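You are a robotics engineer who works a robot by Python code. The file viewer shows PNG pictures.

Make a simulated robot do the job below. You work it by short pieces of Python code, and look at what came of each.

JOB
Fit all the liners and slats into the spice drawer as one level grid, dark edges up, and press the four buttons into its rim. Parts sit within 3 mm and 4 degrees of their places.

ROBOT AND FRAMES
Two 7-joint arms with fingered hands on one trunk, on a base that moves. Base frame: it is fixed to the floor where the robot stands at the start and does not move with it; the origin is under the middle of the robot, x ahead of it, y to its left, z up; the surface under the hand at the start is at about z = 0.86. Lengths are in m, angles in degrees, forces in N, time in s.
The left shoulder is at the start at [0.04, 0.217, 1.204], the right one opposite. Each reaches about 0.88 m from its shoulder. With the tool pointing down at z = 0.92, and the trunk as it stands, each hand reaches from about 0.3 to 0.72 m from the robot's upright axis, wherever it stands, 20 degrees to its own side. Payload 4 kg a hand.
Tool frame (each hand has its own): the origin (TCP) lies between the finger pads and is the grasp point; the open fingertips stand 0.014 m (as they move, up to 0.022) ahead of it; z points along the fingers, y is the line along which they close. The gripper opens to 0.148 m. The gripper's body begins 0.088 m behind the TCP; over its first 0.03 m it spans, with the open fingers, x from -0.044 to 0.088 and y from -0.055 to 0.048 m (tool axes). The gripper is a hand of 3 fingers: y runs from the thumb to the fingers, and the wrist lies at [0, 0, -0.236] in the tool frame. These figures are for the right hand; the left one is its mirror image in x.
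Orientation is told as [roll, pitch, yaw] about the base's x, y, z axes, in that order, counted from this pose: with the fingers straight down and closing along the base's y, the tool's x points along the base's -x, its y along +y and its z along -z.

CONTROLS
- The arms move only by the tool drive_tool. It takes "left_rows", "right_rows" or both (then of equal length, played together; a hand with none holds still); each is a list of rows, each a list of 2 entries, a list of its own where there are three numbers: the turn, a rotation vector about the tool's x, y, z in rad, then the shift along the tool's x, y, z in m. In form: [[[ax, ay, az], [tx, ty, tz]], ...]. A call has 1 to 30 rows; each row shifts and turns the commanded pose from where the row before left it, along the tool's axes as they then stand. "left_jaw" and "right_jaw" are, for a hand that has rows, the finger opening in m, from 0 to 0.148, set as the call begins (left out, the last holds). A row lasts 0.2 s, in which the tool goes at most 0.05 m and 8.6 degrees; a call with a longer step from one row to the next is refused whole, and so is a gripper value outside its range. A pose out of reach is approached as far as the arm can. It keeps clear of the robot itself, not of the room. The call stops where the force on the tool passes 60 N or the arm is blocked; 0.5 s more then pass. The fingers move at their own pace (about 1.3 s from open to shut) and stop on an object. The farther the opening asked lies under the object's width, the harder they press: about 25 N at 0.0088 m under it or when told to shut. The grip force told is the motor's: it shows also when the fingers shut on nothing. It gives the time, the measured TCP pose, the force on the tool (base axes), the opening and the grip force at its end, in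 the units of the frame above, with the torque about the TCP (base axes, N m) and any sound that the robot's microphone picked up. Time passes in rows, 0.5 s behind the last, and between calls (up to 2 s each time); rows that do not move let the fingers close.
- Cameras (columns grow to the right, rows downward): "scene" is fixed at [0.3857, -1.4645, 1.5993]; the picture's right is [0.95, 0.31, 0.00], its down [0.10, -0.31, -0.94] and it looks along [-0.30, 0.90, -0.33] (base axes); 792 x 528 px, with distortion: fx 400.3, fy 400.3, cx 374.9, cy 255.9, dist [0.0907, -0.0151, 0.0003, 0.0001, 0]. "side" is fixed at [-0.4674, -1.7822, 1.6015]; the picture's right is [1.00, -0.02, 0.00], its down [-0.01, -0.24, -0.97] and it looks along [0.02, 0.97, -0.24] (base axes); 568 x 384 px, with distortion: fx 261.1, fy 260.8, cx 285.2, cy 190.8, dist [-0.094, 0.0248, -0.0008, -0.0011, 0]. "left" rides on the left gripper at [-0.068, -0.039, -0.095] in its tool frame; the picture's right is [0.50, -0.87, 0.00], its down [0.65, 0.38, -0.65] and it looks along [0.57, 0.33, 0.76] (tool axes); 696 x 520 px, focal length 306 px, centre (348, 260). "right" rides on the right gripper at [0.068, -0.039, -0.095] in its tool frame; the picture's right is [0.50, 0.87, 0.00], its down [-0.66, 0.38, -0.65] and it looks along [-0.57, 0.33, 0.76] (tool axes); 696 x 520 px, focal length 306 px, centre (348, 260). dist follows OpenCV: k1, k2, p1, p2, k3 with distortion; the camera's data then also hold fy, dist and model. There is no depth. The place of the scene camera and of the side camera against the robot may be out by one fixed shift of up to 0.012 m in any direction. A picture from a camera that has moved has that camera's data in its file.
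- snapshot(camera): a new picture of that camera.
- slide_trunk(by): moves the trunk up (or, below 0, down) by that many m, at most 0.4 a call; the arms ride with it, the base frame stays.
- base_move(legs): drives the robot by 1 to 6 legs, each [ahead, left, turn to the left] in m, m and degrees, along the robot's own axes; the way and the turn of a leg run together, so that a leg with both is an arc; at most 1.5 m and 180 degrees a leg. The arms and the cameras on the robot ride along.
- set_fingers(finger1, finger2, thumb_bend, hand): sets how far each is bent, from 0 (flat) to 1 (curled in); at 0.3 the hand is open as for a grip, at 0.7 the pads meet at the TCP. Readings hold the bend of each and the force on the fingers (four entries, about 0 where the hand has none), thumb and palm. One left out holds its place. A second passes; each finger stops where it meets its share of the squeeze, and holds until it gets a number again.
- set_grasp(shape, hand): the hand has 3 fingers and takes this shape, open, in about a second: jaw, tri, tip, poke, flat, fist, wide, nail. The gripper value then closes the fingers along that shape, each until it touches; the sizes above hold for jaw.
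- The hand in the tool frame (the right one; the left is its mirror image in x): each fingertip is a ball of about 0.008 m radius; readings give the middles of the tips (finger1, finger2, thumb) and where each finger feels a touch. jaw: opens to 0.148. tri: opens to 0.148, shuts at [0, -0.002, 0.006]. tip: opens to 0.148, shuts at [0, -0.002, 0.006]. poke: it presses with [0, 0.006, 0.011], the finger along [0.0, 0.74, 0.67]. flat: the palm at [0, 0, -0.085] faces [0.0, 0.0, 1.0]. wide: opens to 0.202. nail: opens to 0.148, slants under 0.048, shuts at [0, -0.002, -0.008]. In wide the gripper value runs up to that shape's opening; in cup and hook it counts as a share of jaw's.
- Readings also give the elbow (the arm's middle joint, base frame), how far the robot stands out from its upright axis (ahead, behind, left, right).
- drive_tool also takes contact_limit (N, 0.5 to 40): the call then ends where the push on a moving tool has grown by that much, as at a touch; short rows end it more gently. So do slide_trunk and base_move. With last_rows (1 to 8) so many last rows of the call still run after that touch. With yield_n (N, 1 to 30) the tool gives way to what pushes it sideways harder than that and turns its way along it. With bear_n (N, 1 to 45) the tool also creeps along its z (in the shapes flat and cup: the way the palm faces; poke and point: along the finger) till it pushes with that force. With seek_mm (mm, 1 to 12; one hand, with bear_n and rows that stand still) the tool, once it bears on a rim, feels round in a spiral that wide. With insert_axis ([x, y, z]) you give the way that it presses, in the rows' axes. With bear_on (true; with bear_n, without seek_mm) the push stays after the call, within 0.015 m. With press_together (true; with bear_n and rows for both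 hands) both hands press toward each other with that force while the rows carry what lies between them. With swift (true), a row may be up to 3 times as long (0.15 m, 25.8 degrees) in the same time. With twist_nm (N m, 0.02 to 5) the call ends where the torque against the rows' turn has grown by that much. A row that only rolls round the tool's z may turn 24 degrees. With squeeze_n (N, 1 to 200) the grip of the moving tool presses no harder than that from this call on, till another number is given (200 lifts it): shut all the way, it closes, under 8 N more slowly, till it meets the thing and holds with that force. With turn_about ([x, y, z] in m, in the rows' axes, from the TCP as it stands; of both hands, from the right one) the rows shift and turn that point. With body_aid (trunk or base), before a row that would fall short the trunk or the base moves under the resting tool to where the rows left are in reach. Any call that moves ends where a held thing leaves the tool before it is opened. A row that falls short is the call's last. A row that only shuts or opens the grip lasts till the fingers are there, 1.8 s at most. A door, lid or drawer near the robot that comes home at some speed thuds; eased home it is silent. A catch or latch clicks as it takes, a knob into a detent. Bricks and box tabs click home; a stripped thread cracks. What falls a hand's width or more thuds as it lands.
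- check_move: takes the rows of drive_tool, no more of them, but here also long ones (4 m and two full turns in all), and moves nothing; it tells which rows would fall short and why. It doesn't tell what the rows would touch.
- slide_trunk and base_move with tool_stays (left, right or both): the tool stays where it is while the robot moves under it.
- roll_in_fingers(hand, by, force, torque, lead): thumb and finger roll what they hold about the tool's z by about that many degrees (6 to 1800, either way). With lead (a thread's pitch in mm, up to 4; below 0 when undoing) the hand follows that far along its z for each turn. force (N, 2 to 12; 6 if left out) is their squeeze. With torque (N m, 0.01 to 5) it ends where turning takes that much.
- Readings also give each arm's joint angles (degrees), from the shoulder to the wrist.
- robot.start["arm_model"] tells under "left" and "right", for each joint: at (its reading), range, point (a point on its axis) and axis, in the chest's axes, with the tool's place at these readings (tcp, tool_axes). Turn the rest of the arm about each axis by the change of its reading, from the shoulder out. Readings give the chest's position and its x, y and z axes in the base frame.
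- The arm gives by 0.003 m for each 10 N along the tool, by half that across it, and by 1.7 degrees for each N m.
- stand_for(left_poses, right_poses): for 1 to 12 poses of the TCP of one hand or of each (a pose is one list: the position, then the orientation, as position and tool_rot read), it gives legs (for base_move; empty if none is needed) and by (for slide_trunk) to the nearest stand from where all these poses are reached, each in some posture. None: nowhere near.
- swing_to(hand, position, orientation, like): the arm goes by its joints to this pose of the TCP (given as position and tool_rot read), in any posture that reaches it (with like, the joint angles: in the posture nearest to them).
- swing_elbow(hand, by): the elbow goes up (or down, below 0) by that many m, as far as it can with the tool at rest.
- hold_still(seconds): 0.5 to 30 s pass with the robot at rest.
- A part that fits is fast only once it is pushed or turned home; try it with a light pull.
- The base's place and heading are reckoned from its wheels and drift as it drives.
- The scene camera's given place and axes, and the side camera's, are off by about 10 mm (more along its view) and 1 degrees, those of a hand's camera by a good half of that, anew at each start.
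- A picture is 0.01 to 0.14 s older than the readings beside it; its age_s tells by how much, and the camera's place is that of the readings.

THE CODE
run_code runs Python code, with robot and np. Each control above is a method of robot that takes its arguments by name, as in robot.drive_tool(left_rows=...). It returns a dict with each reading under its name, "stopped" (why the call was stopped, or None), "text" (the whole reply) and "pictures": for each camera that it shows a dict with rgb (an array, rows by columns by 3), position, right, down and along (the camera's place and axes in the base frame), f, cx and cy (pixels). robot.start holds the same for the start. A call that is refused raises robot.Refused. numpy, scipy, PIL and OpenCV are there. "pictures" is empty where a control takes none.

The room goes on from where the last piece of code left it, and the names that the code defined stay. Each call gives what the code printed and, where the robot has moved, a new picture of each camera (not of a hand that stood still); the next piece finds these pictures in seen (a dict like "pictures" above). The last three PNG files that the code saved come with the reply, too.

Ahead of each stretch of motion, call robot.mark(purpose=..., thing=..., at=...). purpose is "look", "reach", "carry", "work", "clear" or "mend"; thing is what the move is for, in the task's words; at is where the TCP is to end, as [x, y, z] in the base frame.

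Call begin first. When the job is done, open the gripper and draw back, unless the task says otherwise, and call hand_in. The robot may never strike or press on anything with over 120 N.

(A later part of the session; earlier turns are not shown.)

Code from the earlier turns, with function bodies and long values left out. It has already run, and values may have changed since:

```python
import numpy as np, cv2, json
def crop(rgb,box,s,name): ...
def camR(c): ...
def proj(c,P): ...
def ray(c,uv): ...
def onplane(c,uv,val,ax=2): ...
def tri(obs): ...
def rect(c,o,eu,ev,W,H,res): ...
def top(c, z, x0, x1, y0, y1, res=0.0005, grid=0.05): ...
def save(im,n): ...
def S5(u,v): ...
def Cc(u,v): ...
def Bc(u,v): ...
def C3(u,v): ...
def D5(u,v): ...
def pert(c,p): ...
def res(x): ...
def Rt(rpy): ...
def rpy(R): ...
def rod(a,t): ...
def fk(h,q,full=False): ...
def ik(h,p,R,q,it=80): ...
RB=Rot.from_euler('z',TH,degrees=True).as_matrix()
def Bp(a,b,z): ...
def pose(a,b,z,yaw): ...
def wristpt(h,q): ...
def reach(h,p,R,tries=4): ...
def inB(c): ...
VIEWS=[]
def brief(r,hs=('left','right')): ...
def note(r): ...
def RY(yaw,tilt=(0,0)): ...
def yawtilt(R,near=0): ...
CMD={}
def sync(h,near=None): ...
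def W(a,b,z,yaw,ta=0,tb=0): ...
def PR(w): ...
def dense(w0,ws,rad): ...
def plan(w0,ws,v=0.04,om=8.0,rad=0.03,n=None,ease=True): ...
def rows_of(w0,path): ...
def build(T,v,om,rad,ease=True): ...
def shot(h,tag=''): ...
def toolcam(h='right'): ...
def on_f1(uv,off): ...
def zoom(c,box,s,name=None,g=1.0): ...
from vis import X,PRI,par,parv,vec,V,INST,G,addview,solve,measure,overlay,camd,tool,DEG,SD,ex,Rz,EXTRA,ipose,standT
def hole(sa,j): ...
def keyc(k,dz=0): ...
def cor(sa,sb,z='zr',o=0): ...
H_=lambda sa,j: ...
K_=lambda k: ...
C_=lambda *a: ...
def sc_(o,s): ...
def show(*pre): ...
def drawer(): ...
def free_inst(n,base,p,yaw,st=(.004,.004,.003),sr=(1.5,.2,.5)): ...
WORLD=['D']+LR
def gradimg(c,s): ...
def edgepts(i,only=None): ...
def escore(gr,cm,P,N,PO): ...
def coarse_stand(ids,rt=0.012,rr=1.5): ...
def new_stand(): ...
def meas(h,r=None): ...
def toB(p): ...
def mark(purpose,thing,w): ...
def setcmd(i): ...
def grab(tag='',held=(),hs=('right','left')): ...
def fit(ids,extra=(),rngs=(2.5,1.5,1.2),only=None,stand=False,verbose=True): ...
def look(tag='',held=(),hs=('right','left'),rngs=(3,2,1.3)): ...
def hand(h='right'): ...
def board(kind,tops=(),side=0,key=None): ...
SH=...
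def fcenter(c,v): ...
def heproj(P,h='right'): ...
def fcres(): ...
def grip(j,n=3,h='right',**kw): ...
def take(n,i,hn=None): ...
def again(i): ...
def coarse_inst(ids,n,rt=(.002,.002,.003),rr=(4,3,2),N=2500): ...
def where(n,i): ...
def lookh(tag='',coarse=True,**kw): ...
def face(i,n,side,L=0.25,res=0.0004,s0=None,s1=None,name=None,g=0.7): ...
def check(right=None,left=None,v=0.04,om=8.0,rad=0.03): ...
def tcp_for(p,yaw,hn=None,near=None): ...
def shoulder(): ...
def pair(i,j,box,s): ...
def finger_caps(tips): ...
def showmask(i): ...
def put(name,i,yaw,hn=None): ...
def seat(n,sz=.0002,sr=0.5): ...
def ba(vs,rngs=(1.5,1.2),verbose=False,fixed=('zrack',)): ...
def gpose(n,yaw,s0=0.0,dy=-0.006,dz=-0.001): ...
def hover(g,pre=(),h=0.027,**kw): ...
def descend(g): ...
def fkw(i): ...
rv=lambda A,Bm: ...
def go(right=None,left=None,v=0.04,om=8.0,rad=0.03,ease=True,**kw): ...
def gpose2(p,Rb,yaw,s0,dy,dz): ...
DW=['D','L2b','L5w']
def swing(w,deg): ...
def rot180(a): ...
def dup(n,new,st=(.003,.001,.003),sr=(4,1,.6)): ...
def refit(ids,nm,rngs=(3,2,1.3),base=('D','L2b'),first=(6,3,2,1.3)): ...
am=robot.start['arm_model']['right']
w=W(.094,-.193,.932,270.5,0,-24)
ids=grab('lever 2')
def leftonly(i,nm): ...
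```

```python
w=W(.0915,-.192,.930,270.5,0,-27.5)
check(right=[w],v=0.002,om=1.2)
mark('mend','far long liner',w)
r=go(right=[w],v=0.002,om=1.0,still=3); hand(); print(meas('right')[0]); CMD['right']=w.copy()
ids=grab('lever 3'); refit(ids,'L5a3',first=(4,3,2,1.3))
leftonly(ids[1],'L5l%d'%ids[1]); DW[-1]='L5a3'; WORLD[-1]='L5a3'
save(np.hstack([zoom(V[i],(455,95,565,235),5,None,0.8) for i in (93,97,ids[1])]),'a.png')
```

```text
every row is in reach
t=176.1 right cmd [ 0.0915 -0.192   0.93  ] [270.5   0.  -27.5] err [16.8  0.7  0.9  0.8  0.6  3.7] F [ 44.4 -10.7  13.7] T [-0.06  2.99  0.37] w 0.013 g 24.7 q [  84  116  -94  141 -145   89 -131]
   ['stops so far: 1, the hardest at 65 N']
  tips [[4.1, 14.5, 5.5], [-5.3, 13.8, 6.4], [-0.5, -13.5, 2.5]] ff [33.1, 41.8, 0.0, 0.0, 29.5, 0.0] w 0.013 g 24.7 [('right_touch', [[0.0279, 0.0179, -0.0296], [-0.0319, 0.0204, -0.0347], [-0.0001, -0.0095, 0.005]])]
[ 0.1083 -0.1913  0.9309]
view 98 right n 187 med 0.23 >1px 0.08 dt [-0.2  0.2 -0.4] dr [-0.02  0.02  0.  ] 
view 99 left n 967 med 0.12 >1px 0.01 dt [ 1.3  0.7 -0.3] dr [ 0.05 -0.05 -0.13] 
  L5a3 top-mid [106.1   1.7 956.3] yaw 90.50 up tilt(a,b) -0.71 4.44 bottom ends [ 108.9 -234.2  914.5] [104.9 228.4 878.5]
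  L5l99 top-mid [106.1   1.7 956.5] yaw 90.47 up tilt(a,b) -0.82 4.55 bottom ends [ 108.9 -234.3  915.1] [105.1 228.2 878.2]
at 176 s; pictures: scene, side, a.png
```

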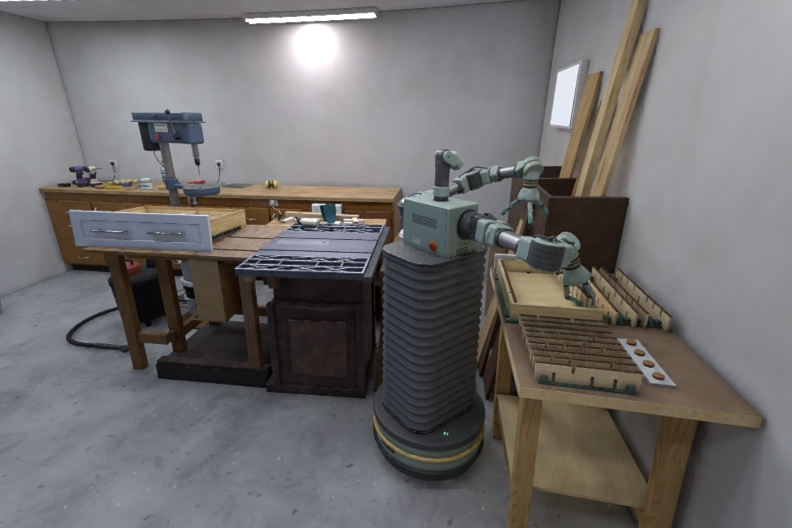

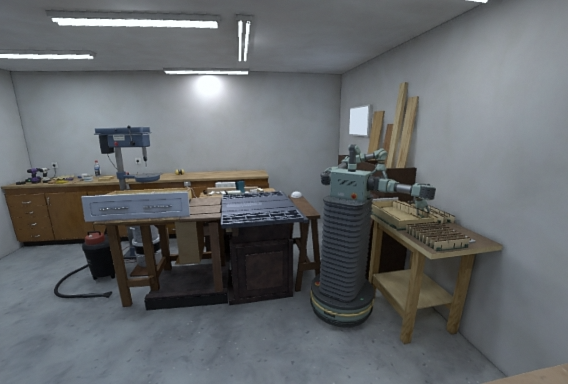

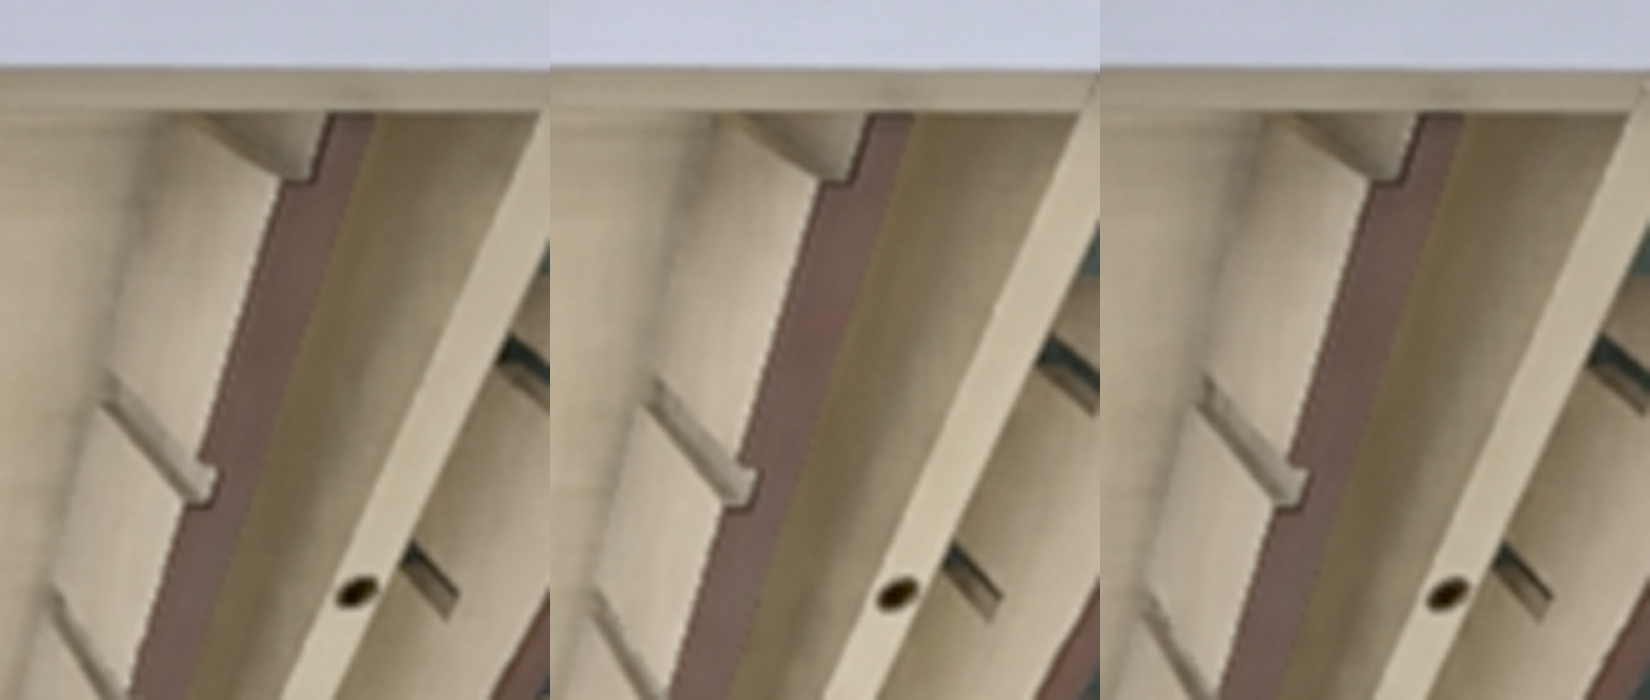

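```python
def lfit(i,nm='L5q'):
    if nm not in INST:
        INST[nm]=dict(INST['L5a3'])
    parv(nm+'.t',vec('L5a3.t',3),[.01,.002,.01],True); parv(nm+'.r',[0,4.5*DEG,.55*DEG],[10*DEG,3*DEG,2*DEG],True)
    keep=(V[i]['insts'],V[i]['obs'],{k:X[k] for k in X if k.startswith('v%d.'%i)})
    V[i]['insts']=[n for n in V[i]['insts'] if not n.startswith('L5')]+[nm]; V[i]['obs']={}
    for k in range(3): PRI['v%d.r%d'%(i,k)]=(0,1*DEG); PRI['v%d.t%d'%(i,k)]=(0,0.005)
    fit([i],only=['D','L2b'],rngs=(3,2,1.3),verbose=False); fit([i],extra=[nm],only=['D','L2b',nm],rngs=(2,1.3,1.3),verbose=False)
    out=np.r_[vec(nm+'.t',3)*1e3,vec(nm+'.r',3)/DEG]; sd=[SD[nm+'.r0']/DEG]
    V[i]['insts'],V[i]['obs']=keep[:2]
    for k,x in keep[2].items(): X[k]=x
    for k in range(3): PRI['v%d.r%d'%(i,k)]=(0,0.06*DEG); PRI['v%d.t%d'%(i,k)]=(0,0.0007)
    return out,sd
for i in range(45,100):
    if i in V and V[i]['hand']=='left':
        try: o,sd=lfit(i); print(i,'%-22s'%VIEWS[i]['tag'],o.round(2),np.round(sd,2))
        except Exception as e: print(i,e)
```

```text
45 far liner down         [106.73   2.   954.36   1.23   4.58   0.6 ] [0.35]
47 far liner levered      [106.83   1.69 954.27   0.96   4.69   0.56] [0.34]
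49 over wedged end        [106.66   1.86 954.56   1.02   4.57   0.61] [0.32]
51 pressed                [106.67   1.71 954.54   0.94   4.52   0.61] [0.33]
53 over middle again      [106.49   1.88 955.01   0.78   4.69   0.55] [0.35]
55 wide grip              [106.65   1.19 954.93   0.32   5.06   0.37] [0.56]
57 regrip                 [106.52   2.   955.11   0.99   4.57   0.6 ] [0.35]
59 freeing                [106.44   2.14 955.26   0.96   4.52   0.63] [0.35]
61 over high end          [106.75   1.68 954.64   1.02   4.55   0.6 ] [0.3]
63 pull end               [106.27   1.96 957.86   0.34   5.21   0.7 ] [0.32]
65 set back               [106.74   1.74 955.     0.89   4.6    0.57] [0.32]
67 swung                  [106.8    1.74 954.74   1.14   4.54   0.58] [0.29]
69 over low end           [107.02   0.89 954.6    0.63   4.75   0.48] [0.35]
71 low end grip           [106.92   1.32 955.11   0.74   4.61   0.49] [0.33]
73 pull low end           [107.     1.28 955.01   0.75   4.57   0.5 ] [0.33]
75 pull low end 2         [107.01   0.88 954.96   0.69   4.64   0.49] [0.33]
77 side push low end      [107.39  -0.11 954.33   0.61   4.59   0.46] [0.35]
79 over high end, shut    [106.81   1.4  955.42   0.68   4.66   0.52] [0.32]
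81 press 54 a             [106.72   1.47 955.56   0.49   4.59   0.53] [0.33]
83 press 54 b             [106.56   1.73 956.01   0.46   4.51   0.58] [0.35]
85 rock +a                [106.6    1.83 955.96   0.65   4.53   0.56] [0.34]
87 recentre               [106.51   1.72 956.08   0.34   4.59   0.54] [0.34]
89 after shove            [106.58   1.43 955.9    0.14   4.66   0.49] [0.35]
91 over high end open     [106.44   1.65 956.11   0.13   4.52   0.53] [0.33]
93 deep straddle          [106.4    1.66 956.2    0.01   4.6    0.51] [0.32]
95 lever 1                [106.32   1.77 956.31  -0.12   4.47   0.53] [0.32]
97 lever 2                [106.16   1.79 956.45  -0.55   4.49   0.52] [0.33]
99 lever 3                [106.16   1.62 956.39  -0.77   4.57   0.48] [0.33]
at 176 s; pictures: none, as the robot has not moved
```

```python
r=note(robot.hold_still(seconds=20)); print(r['time_s'],(np.array(r['right_mean force'])@RB).round(1),(np.array(r['right_force'])@RB).round(1),(np.array(r['right_torque'])@RB).round(2),meas('right')[0]); hand()
ids=grab('lever hold'); refit(ids,'L5a4',first=(4,3,2,1.3)); print(lfit(ids[1]))
save(np.hstack([zoom(V[i],(455,95,565,235),5,None,0.8) for i in (45,99,ids[1])]),'a.png')
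save(np.hstack([zoom(V[i],(100,0,696,440),1.3,None,0.8) for i in (98,ids[0])]),'b.png')
```

```text
196.1 [43.2 -9.5 13.9] [43.4 -9.8 13.9] [-0.03  2.95  0.37] [ 0.1084 -0.1913  0.931 ]
  tips [[4.1, 14.5, 5.5], [-5.3, 13.8, 6.4], [-0.5, -13.5, 2.5]] ff [33.0, 40.9, 0.0, 0.0, 30.1, 0.0] w 0.013 g 25.2 [('right_touch', [[0.0275, 0.018, -0.0289], [-0.0318, 0.0193, -0.0346], [0.0003, -0.0088, 0.005]])]
view 100 right n 182 med 0.23 >1px 0.08 dt [-0.2  0.  -0.5] dr [-0.02  0.02 -0.01] 
view 101 left n 966 med 0.12 >1px 0.00 dt [ 1.2  0.6 -0.4] dr [ 0.05 -0.05 -0.13] 
  L5a4 top-mid [106.1   1.7 956.3] yaw 90.48 up tilt(a,b) -0.70 4.49 bottom ends [ 108.8 -234.2  914.7] [104.9 228.3 878.3]
(array([106.1379,   1.7094, 956.3837,  -0.6908,   4.535 ,   0.4941]), [np.float64(0.30857550003967726)])
at 196 s; pictures: scene, side, a.png, b.png
```

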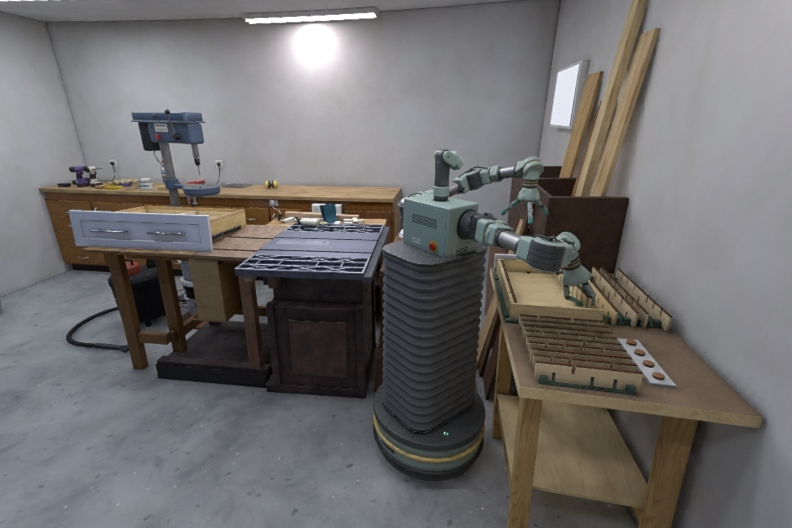

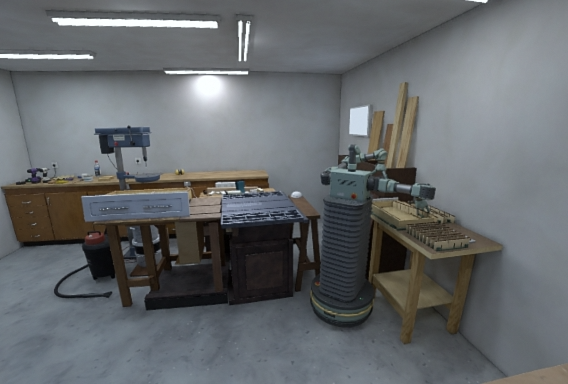

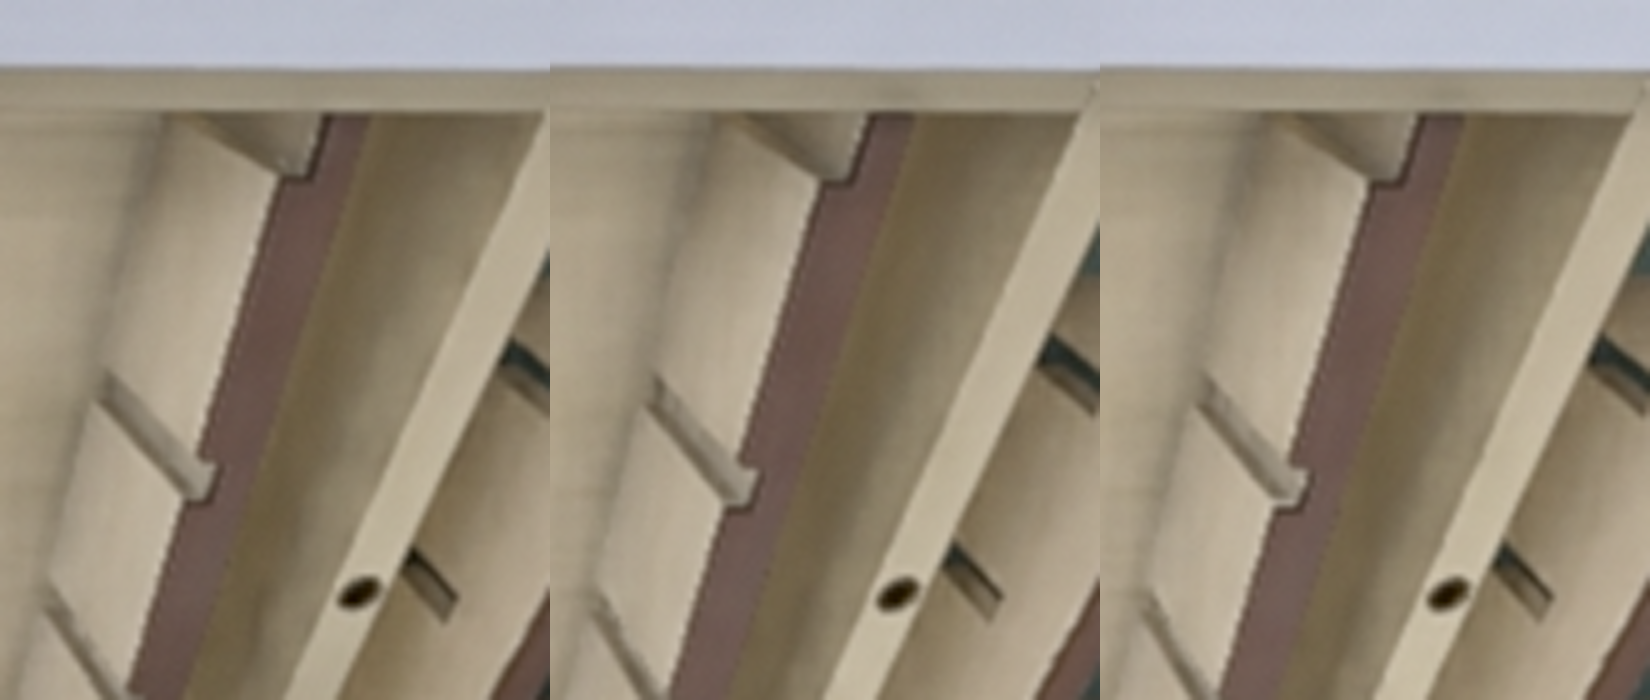

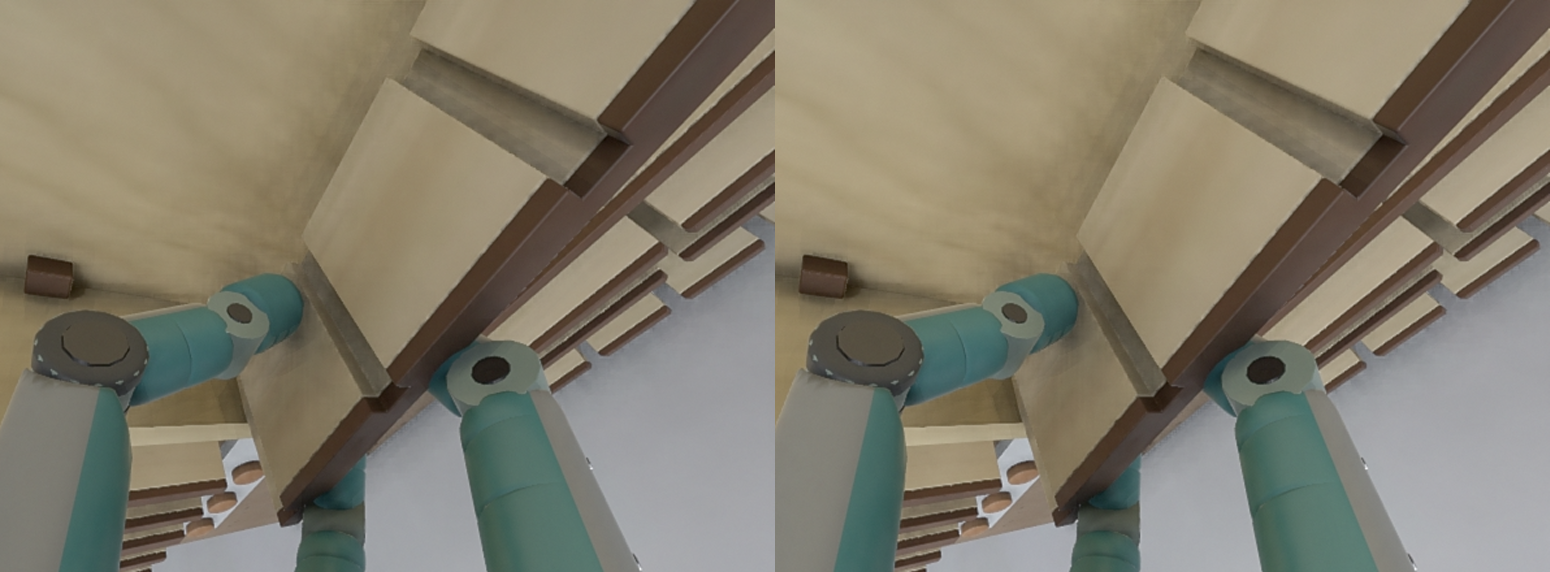

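```python
print(camd(101)['position'] if 'position' in camd(101) else camd(101).keys())
ims=[]
for i in (45,61,79,93,101):
    if 'D' not in V[i]['obs']: pass
    for k in range(3): PRI['v%d.r%d'%(i,k)]=(0,1*DEG); PRI['v%d.t%d'%(i,k)]=(0,0.005)
    V[i]['obs']={}; fit([i],only=['D','L2b'],rngs=(3,2,1.3),verbose=False)
    im=top(camd(i),0.936,0.075,0.16,0.15,0.26,res=0.00025,grid=0.01); ims.append(im)
save(np.hstack(ims[:3]),'a.png'); save(np.vstack([np.hstack(ims[:3]),np.hstack(ims[2:])]),'a.png')
for i in (68,70,72,74,76): print(i, tool(i)[0], camd(i)['position'])
```

```text
[-0.0482  0.3223  1.2225]
68 [0.1099 0.1907 0.9599] [0.0713 0.2601 1.0553]
70 [0.1116 0.1931 0.9247] [0.0728 0.2622 1.0202]
72 [0.1116 0.1933 0.9259] [0.0728 0.2627 1.0212]
74 [0.1115 0.1926 0.9263] [0.0726 0.2618 1.0217]
76 [0.1028 0.1922 0.9284] [0.0617 0.2603 1.0237]
at 196 s; pictures: a.png
```

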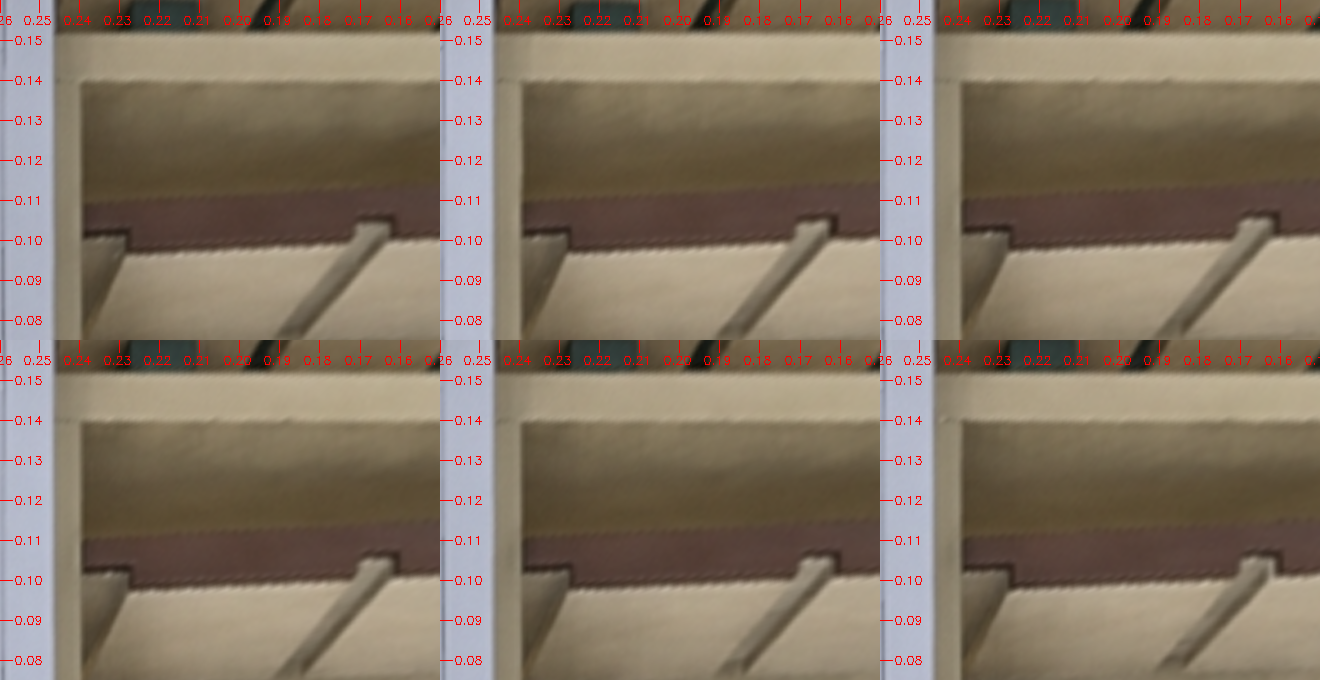

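```python
wl=CMD['right'].copy(); wu=W(.1115,-.193,.934,270.5,0,-14)
mark('mend','far long liner',wu)
r=go(right=[wu],v=0.008,om=5,still=1); hand(); print(meas('right')[0]); CMD['right']=wu.copy()
ids=grab('lever off'); refit(ids,'L5a5',first=(4,3,2,1.3)); print(lfit(ids[1]))
```

```text
t=197.6 right cmd [ 0.1115 -0.193   0.934 ] [270.5   0.  -14. ] err [-1.5  0.9 -2.   0.3 -0.3  0.3] F [ 1.6 -1.2 -0.5] T [-0.    0.04  0.01] w 0.0117 g 25.1 q [  82  112  -89  131 -133   93 -140]
   ['stops so far: 1, the hardest at 65 N']
  tips [[5.2, 8.3, 4.3], [-4.9, 8.2, 5.2], [0.1, -13.9, 4.2]] ff [0.1, 0.0, 0.0, 0.0, 25.7, 0.0] w 0.0117 g 25.1 [('right_touch', [None, None, [0.0003, -0.0101, 0.0053]])]
[ 0.11   -0.1921  0.932 ]
view 102 right n 452 med 0.23 >1px 0.10 dt [0.4 0.6 0.4] dr [-0.03  0.03 -0.13] 
view 103 left n 958 med 0.13 >1px 0.01 dt [ 1.4 -0.5  0.4] dr [-0.02 -0.09 -0.06] 
  L5a5 top-mid [105.9   1.7 956.8] yaw 90.56 up tilt(a,b) -1.47 4.34 bottom ends [ 109.6 -234.2  914.6] [105.1 228.5 879.3]
(array([106.4793,   1.5258, 956.1706,  -0.0831,   4.6216,   0.4871]), [np.float64(0.33062935423989204)])
at 198 s; pictures: scene, right, left, side
```

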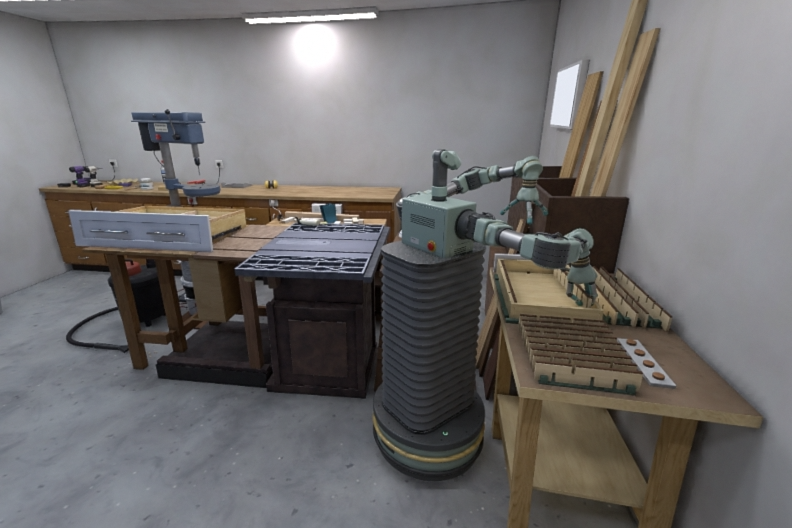

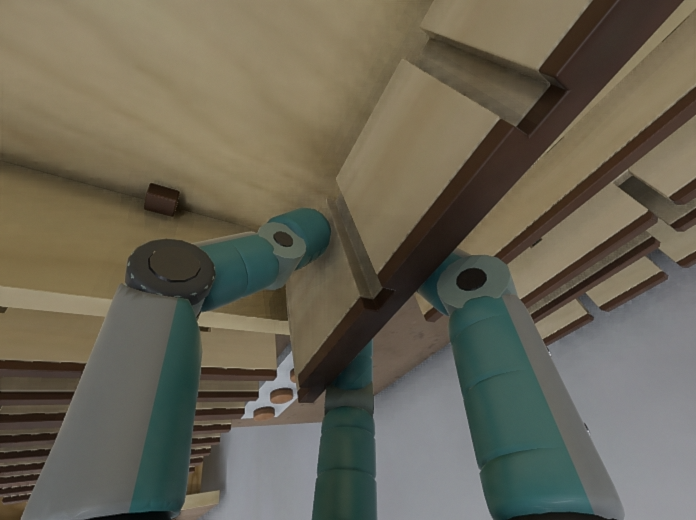

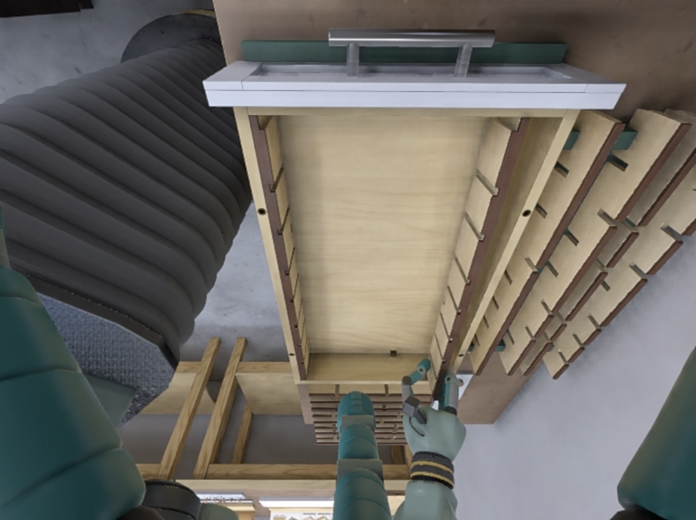

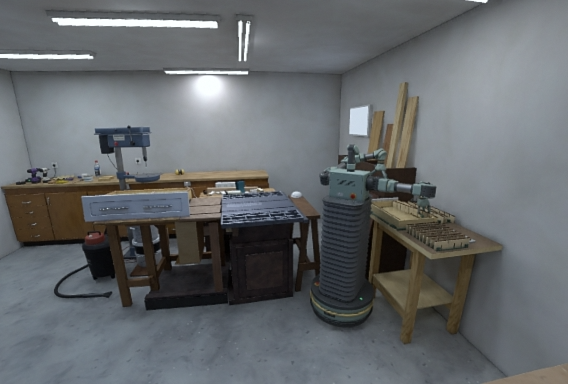

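```python
def rfit(i,nm='L5q',p0=(.1065,.0015,.9558),r0=(0,4.45,.54)):
    parv(nm+'.t',p0,[.01,.001,.01],True); parv(nm+'.r',np.array(r0)*DEG,[10*DEG,.3*DEG,.1*DEG],True)
    V[i]['insts']=['D','L2b',nm]; V[i]['obs']={}
    for k in range(3): PRI['v%d.r%d'%(i,k)]=(0,0.2*DEG); PRI['v%d.t%d'%(i,k)]=(0,0.002); X['v%d.r%d'%(i,k)]=0; X['v%d.t%d'%(i,k)]=0
    fit([i],only=['D','L2b'],rngs=(5,3,2,1.3),verbose=False)
    for rg in (7,4,2.5): measure(i,rg,only=[nm]); solve([i],lambda k:k.startswith(nm+'.'),it=2,pts=False,verbose=False)
    fit([i],extra=[nm],rngs=(2,1.3,1.3),verbose=True)
    return np.r_[vec(nm+'.t',3)*1e3,vec(nm+'.r',3)/DEG].round(2),np.round([SD[nm+'.t2']*1e3,SD[nm+'.r0']/DEG],2)
ims=[]
for i in (92,94,96,100,102):
    print(i,VIEWS[i]['tag'],*rfit(i)); ims.append(overlay(i,(0,0,696,420),s=1))
save(np.vstack([np.hstack(ims[:2]),np.hstack(ims[3:])]),'a.png')
save(np.hstack([zoom(V[i],(455,95,565,235),5,None,0.8) for i in (93,101,103)]),'b.png')
```

```text
view 92 right n 536 med 0.26 >1px 0.04 dt [1.5 1.4 0.2] dr [-0.09 -0.19 -0.01] 
92 deep straddle [105.37   1.4  956.77  -1.37   4.34   0.75] [0.34 0.13]
view 94 right n 396 med 0.25 >1px 0.08 dt [ 1.6  0.7 -0.1] dr [-0.33 -0.05  0.05] 
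94 lever 1 [106.87   0.85 955.21  -0.76   4.4    0.52] [0.46 0.1 ]
view 96 right n 390 med 0.24 >1px 0.09 dt [-1.5  1.1  1.5] dr [-0.08 -0.13 -0.  ] 
96 lever 2 [103.45   2.05 957.36  -1.15   4.13   0.49] [0.46 0.1 ]
view 100 right n 333 med 0.21 >1px 0.08 dt [-0.4  0.4 -0.5] dr [-0.25  0.04  0.01] 
100 lever hold [107.76   0.75 955.76   4.65   4.66   0.54] [0.47 0.13]
view 102 right n 473 med 0.16 >1px 0.03 dt [1.  0.9 0.4] dr [-0.38  0.07 -0.28] 
102 lever off [106.01   2.14 956.61  -2.29   4.47   0.71] [0.32 0.14]
at 198 s; pictures: a.png, b.png
```

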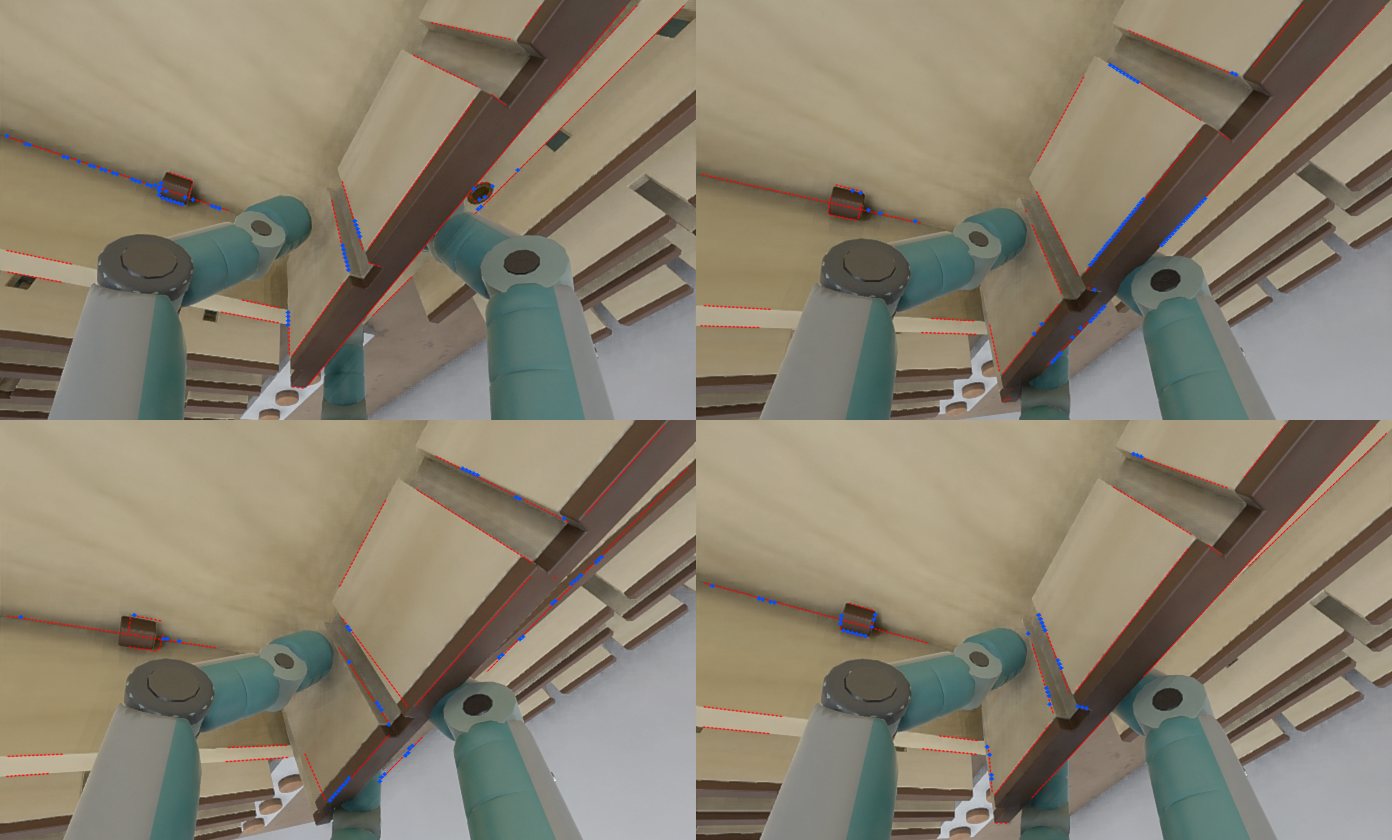

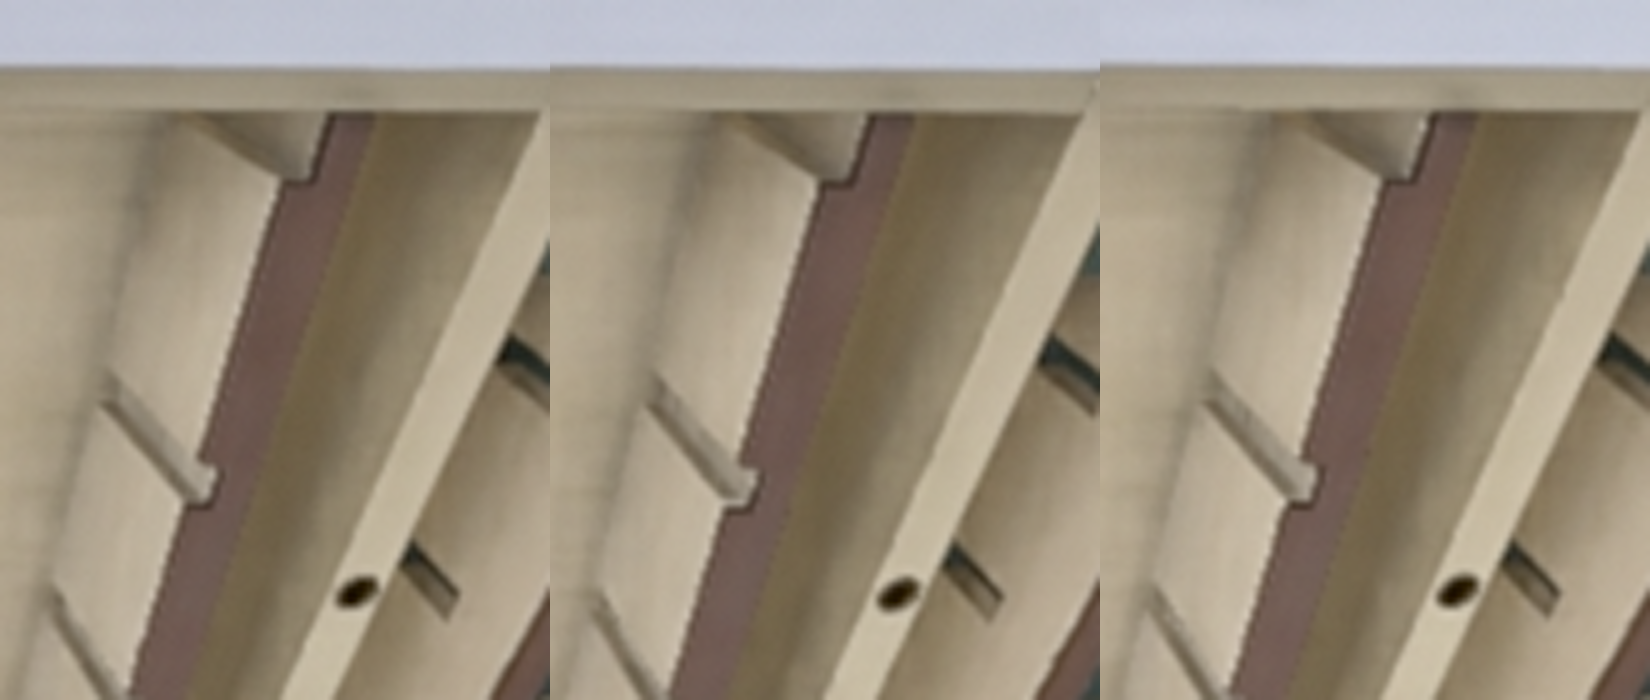

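```python
DW[-1]='L5t'; WORLD[-1]='L5t'
for i in (92,94,96,100,102): V[i]['insts']=list(WORLD); V[i]['obs']={}
ims=[top(camd(i),0.929,-0.16,0.16,-0.64,-0.24,res=0.0006,grid=0.05) for i in (60,78,0,2)]
save(np.vstack([np.hstack(ims[:2]),np.hstack(ims[2:])]),'a.png')
print([(i,V[i]['hand'],VIEWS[i]['tag'],tool(i)[0].round(3)) for i in range(0,12) if i in V])
print(SH.keys(), INST['L1'], INST['L3'])
```

```text
[(0, 'right', 'start', array([-0.203, -0.335,  1.193])), (1, 'left', 'start', array([-0.177, -0.059,  1.204])), (2, 'right', 'standA', array([-0.092, -0.114,  1.192])), (3, 'left', 'standA', array([-0.105,  0.163,  1.203])), (4, 'right', 'in1', array([ 0.021, -0.121,  1.092])), (5, 'left', 'in1', array([-0.051,  0.259,  1.131])), (6, 'right', 'in2', array([ 0.162, -0.103,  1.041])), (8, 'right', 'turned', array([ 0.163, -0.106,  1.041])), (9, 'left', 'turned', array([-0.049,  0.256,  1.131])), (10, 'right', 'hover L2', array([0.224, 0.008, 0.958])), (11, 'left', 'hover L2', array([-0.049,  0.256,  1.131]))]
dict_keys(['L1', 'L2', 'L3', 'L4', 'L5', 'L6']) {'mode': 'free', 'shape': <function board.<locals>.f at 0x7f02ac50f1a0>, 'yaw': 90, 'base': 'L1'} {'mode': 'free', 'shape': <function board.<locals>.f at 0x7f02ac28d940>, 'yaw': 270, 'base': 'L3'}
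at 198 s; pictures: a.png
```

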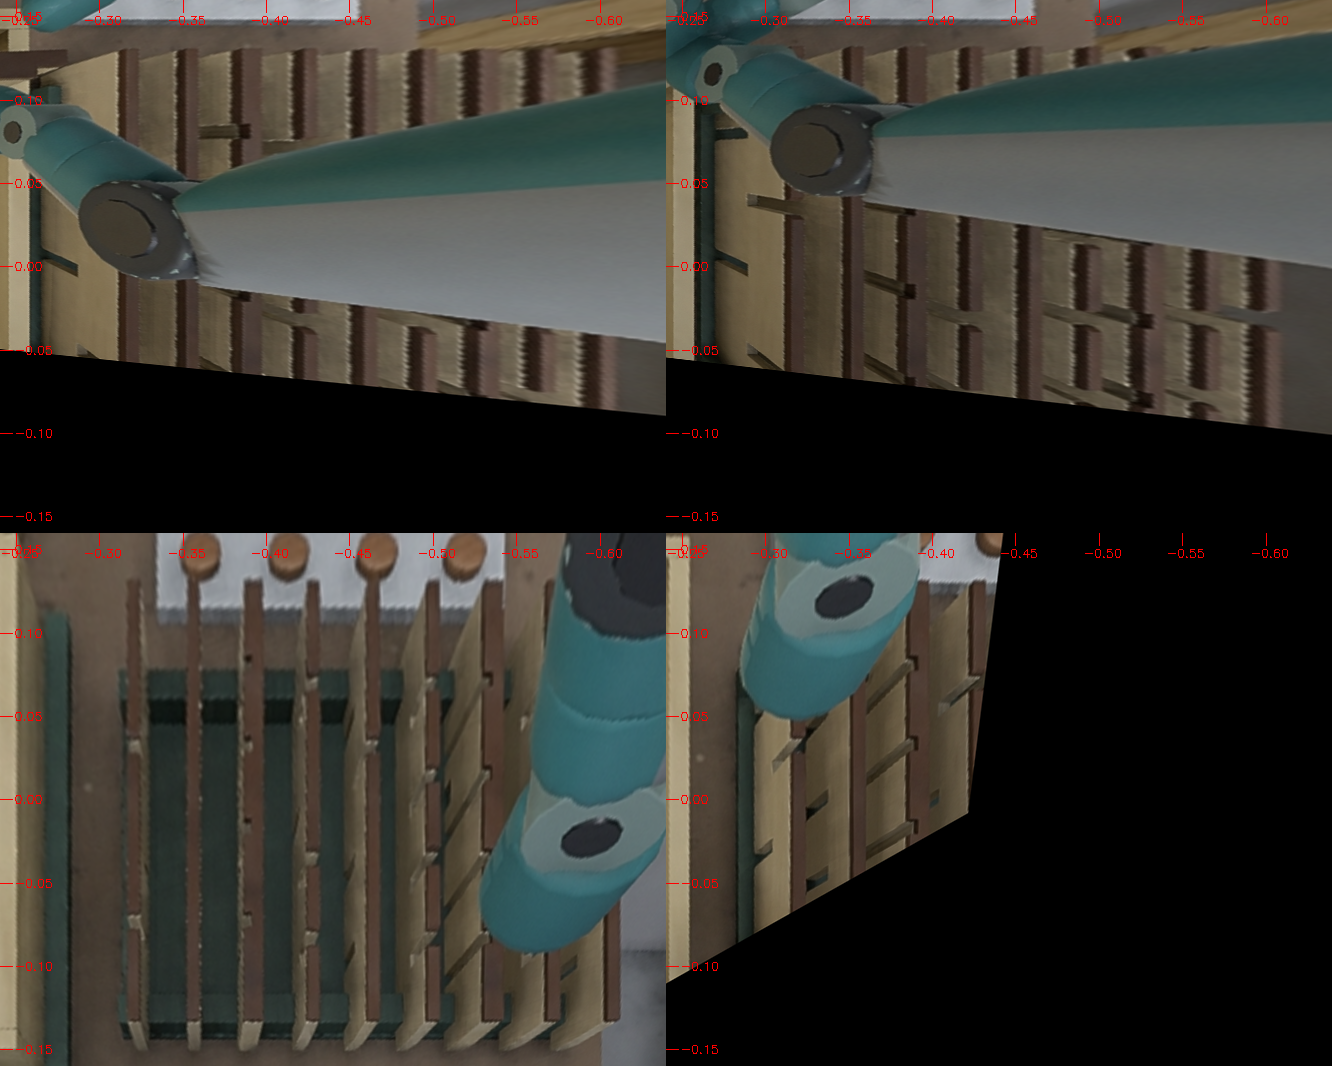

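```python
for j,x in enumerate([-.073,-.013,.033,.085]): X['ga%d'%j]=x; PRI['ga%d'%j]=(x,.002)
X['Ls']=.264; PRI['Ls']=(.264,.002); X['Lsi']=.265; PRI['Lsi']=(.265,.002)
SH['s9']=board('s',(0,2)); SH['s8']=board('s',()); SH['s7']=board('s',(),1); SH['s6']=board('s',(0,2,3)); SH['s5']=board('s',(2,)); SH['s4']=board('s',(0,1,2,3)); SH['s3']=board('s',(),-1)
for n,b,y in (('s9',-.3205,0),('s8',-.3565,0),('s7',-.3925,0),('s6',-.428,180),('s5',-.464,0),('s4',-.5,180),('s3',-.536,180)):
    free_inst(n,n,[-.001,b,.929],y,st=(.003,.003,.0005),sr=(1,.1,.5))
SR=['s9','s8','s7','s6','s5','s4','s3']
vs=[0,2,4,48,60]
for i in vs: V[i]['insts']=[n for n in V[i]['insts'] if n not in SR]+SR
ims=[face(i,'s8',1,L=.14,res=.0003) for i in (2,4,48,60,78,90)]
save(np.vstack(ims[:3]),'a.png'); save(np.vstack(ims[3:]),'b.png')
for rg in (2.5,1.5,1.2):
    for i in vs: measure(i,rg,only=SR)
    solve(vs,lambda k:k.startswith(tuple(n+'.' for n in SR)) or k.startswith('ga') or k in('Ls','Lsi'),it=2,pts=False,verbose=rg==1.2)
show('ga','Ls')
for n in SR: show(n+'.')
save(overlay(0,s=2),'c.png')
```

```text
view 0 right n 1158 med 0.10 >1px 0.01 dt [ 0.7  0.1 -0. ] dr [ 0.   -0.03 -0.03] 
view 2 right n 1547 med 0.10 >1px 0.00 dt [-0.2 -0.9  0.6] dr [0.   0.03 0.  ] 
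view 4 right n 1399 med 0.14 >1px 0.00 dt [-0.9 -0.5  0.3] dr [ 0.   -0.04  0.  ] 
view 48 right n 951 med 222.16 >1px 1.00 dt [-1.6  0.6 -0.9] dr [ 0.07  0.01 -0.09] 
view 60 right n 517 med 164.90 >1px 1.00 dt [-1.1  0.3 -0.3] dr [ 0.04 -0.01 -0.09] 
Ls=263.49(0.36)  Lsi=263.81(0.50)  ga0=-71.58(0.22)  ga1=-16.22(0.19)  ga2=33.67(0.20)  ga3=81.83(0.24)
s9.t0=0.39(0.23)  s9.t1=-319.95(0.09)  s9.t2=928.95(0.21)  s9.r0=-0.08(0.12)  s9.r1=-0.06(0.09)  s9.r2=0.02(0.06)
s8.t0=0.14(0.45)  s8.t1=-355.86(0.15)  s8.t2=929.08(0.28)  s8.r0=-0.11(0.83)  s8.r1=-0.01(0.10)  s8.r2=-0.03(0.10)
s7.t0=0.30(0.20)  s7.t1=-391.93(0.11)  s7.t2=928.92(0.21)  s7.r0=-0.14(0.44)  s7.r1=-0.01(0.09)  s7.r2=-0.05(0.06)
s6.t0=0.30(0.23)  s6.t1=-427.86(0.11)  s6.t2=929.01(0.23)  s6.r0=0.32(0.45)  s6.r1=-0.01(0.09)  s6.r2=-0.03(0.05)
s5.t0=0.27(0.41)  s5.t1=-463.94(0.16)  s5.t2=929.00(0.47)  s5.r0=-0.22(0.23)  s5.r1=-0.00(0.10)  s5.r2=-0.01(0.06)
s4.t0=-0.02(0.37)  s4.t1=-499.99(0.19)  s4.t2=929.02(0.45)  s4.r0=0.10(0.19)  s4.r1=0.02(0.09)  s4.r2=0.01(0.06)
s3.t0=-9.96(2.93)  s3.t1=-535.21(0.26)  s3.t2=929.22(0.50)  s3.r0=21.06(0.60)  s3.r1=0.18(0.10)  s3.r2=0.11(0.07)
at 198 s; pictures: a.png, b.png, c.png
```

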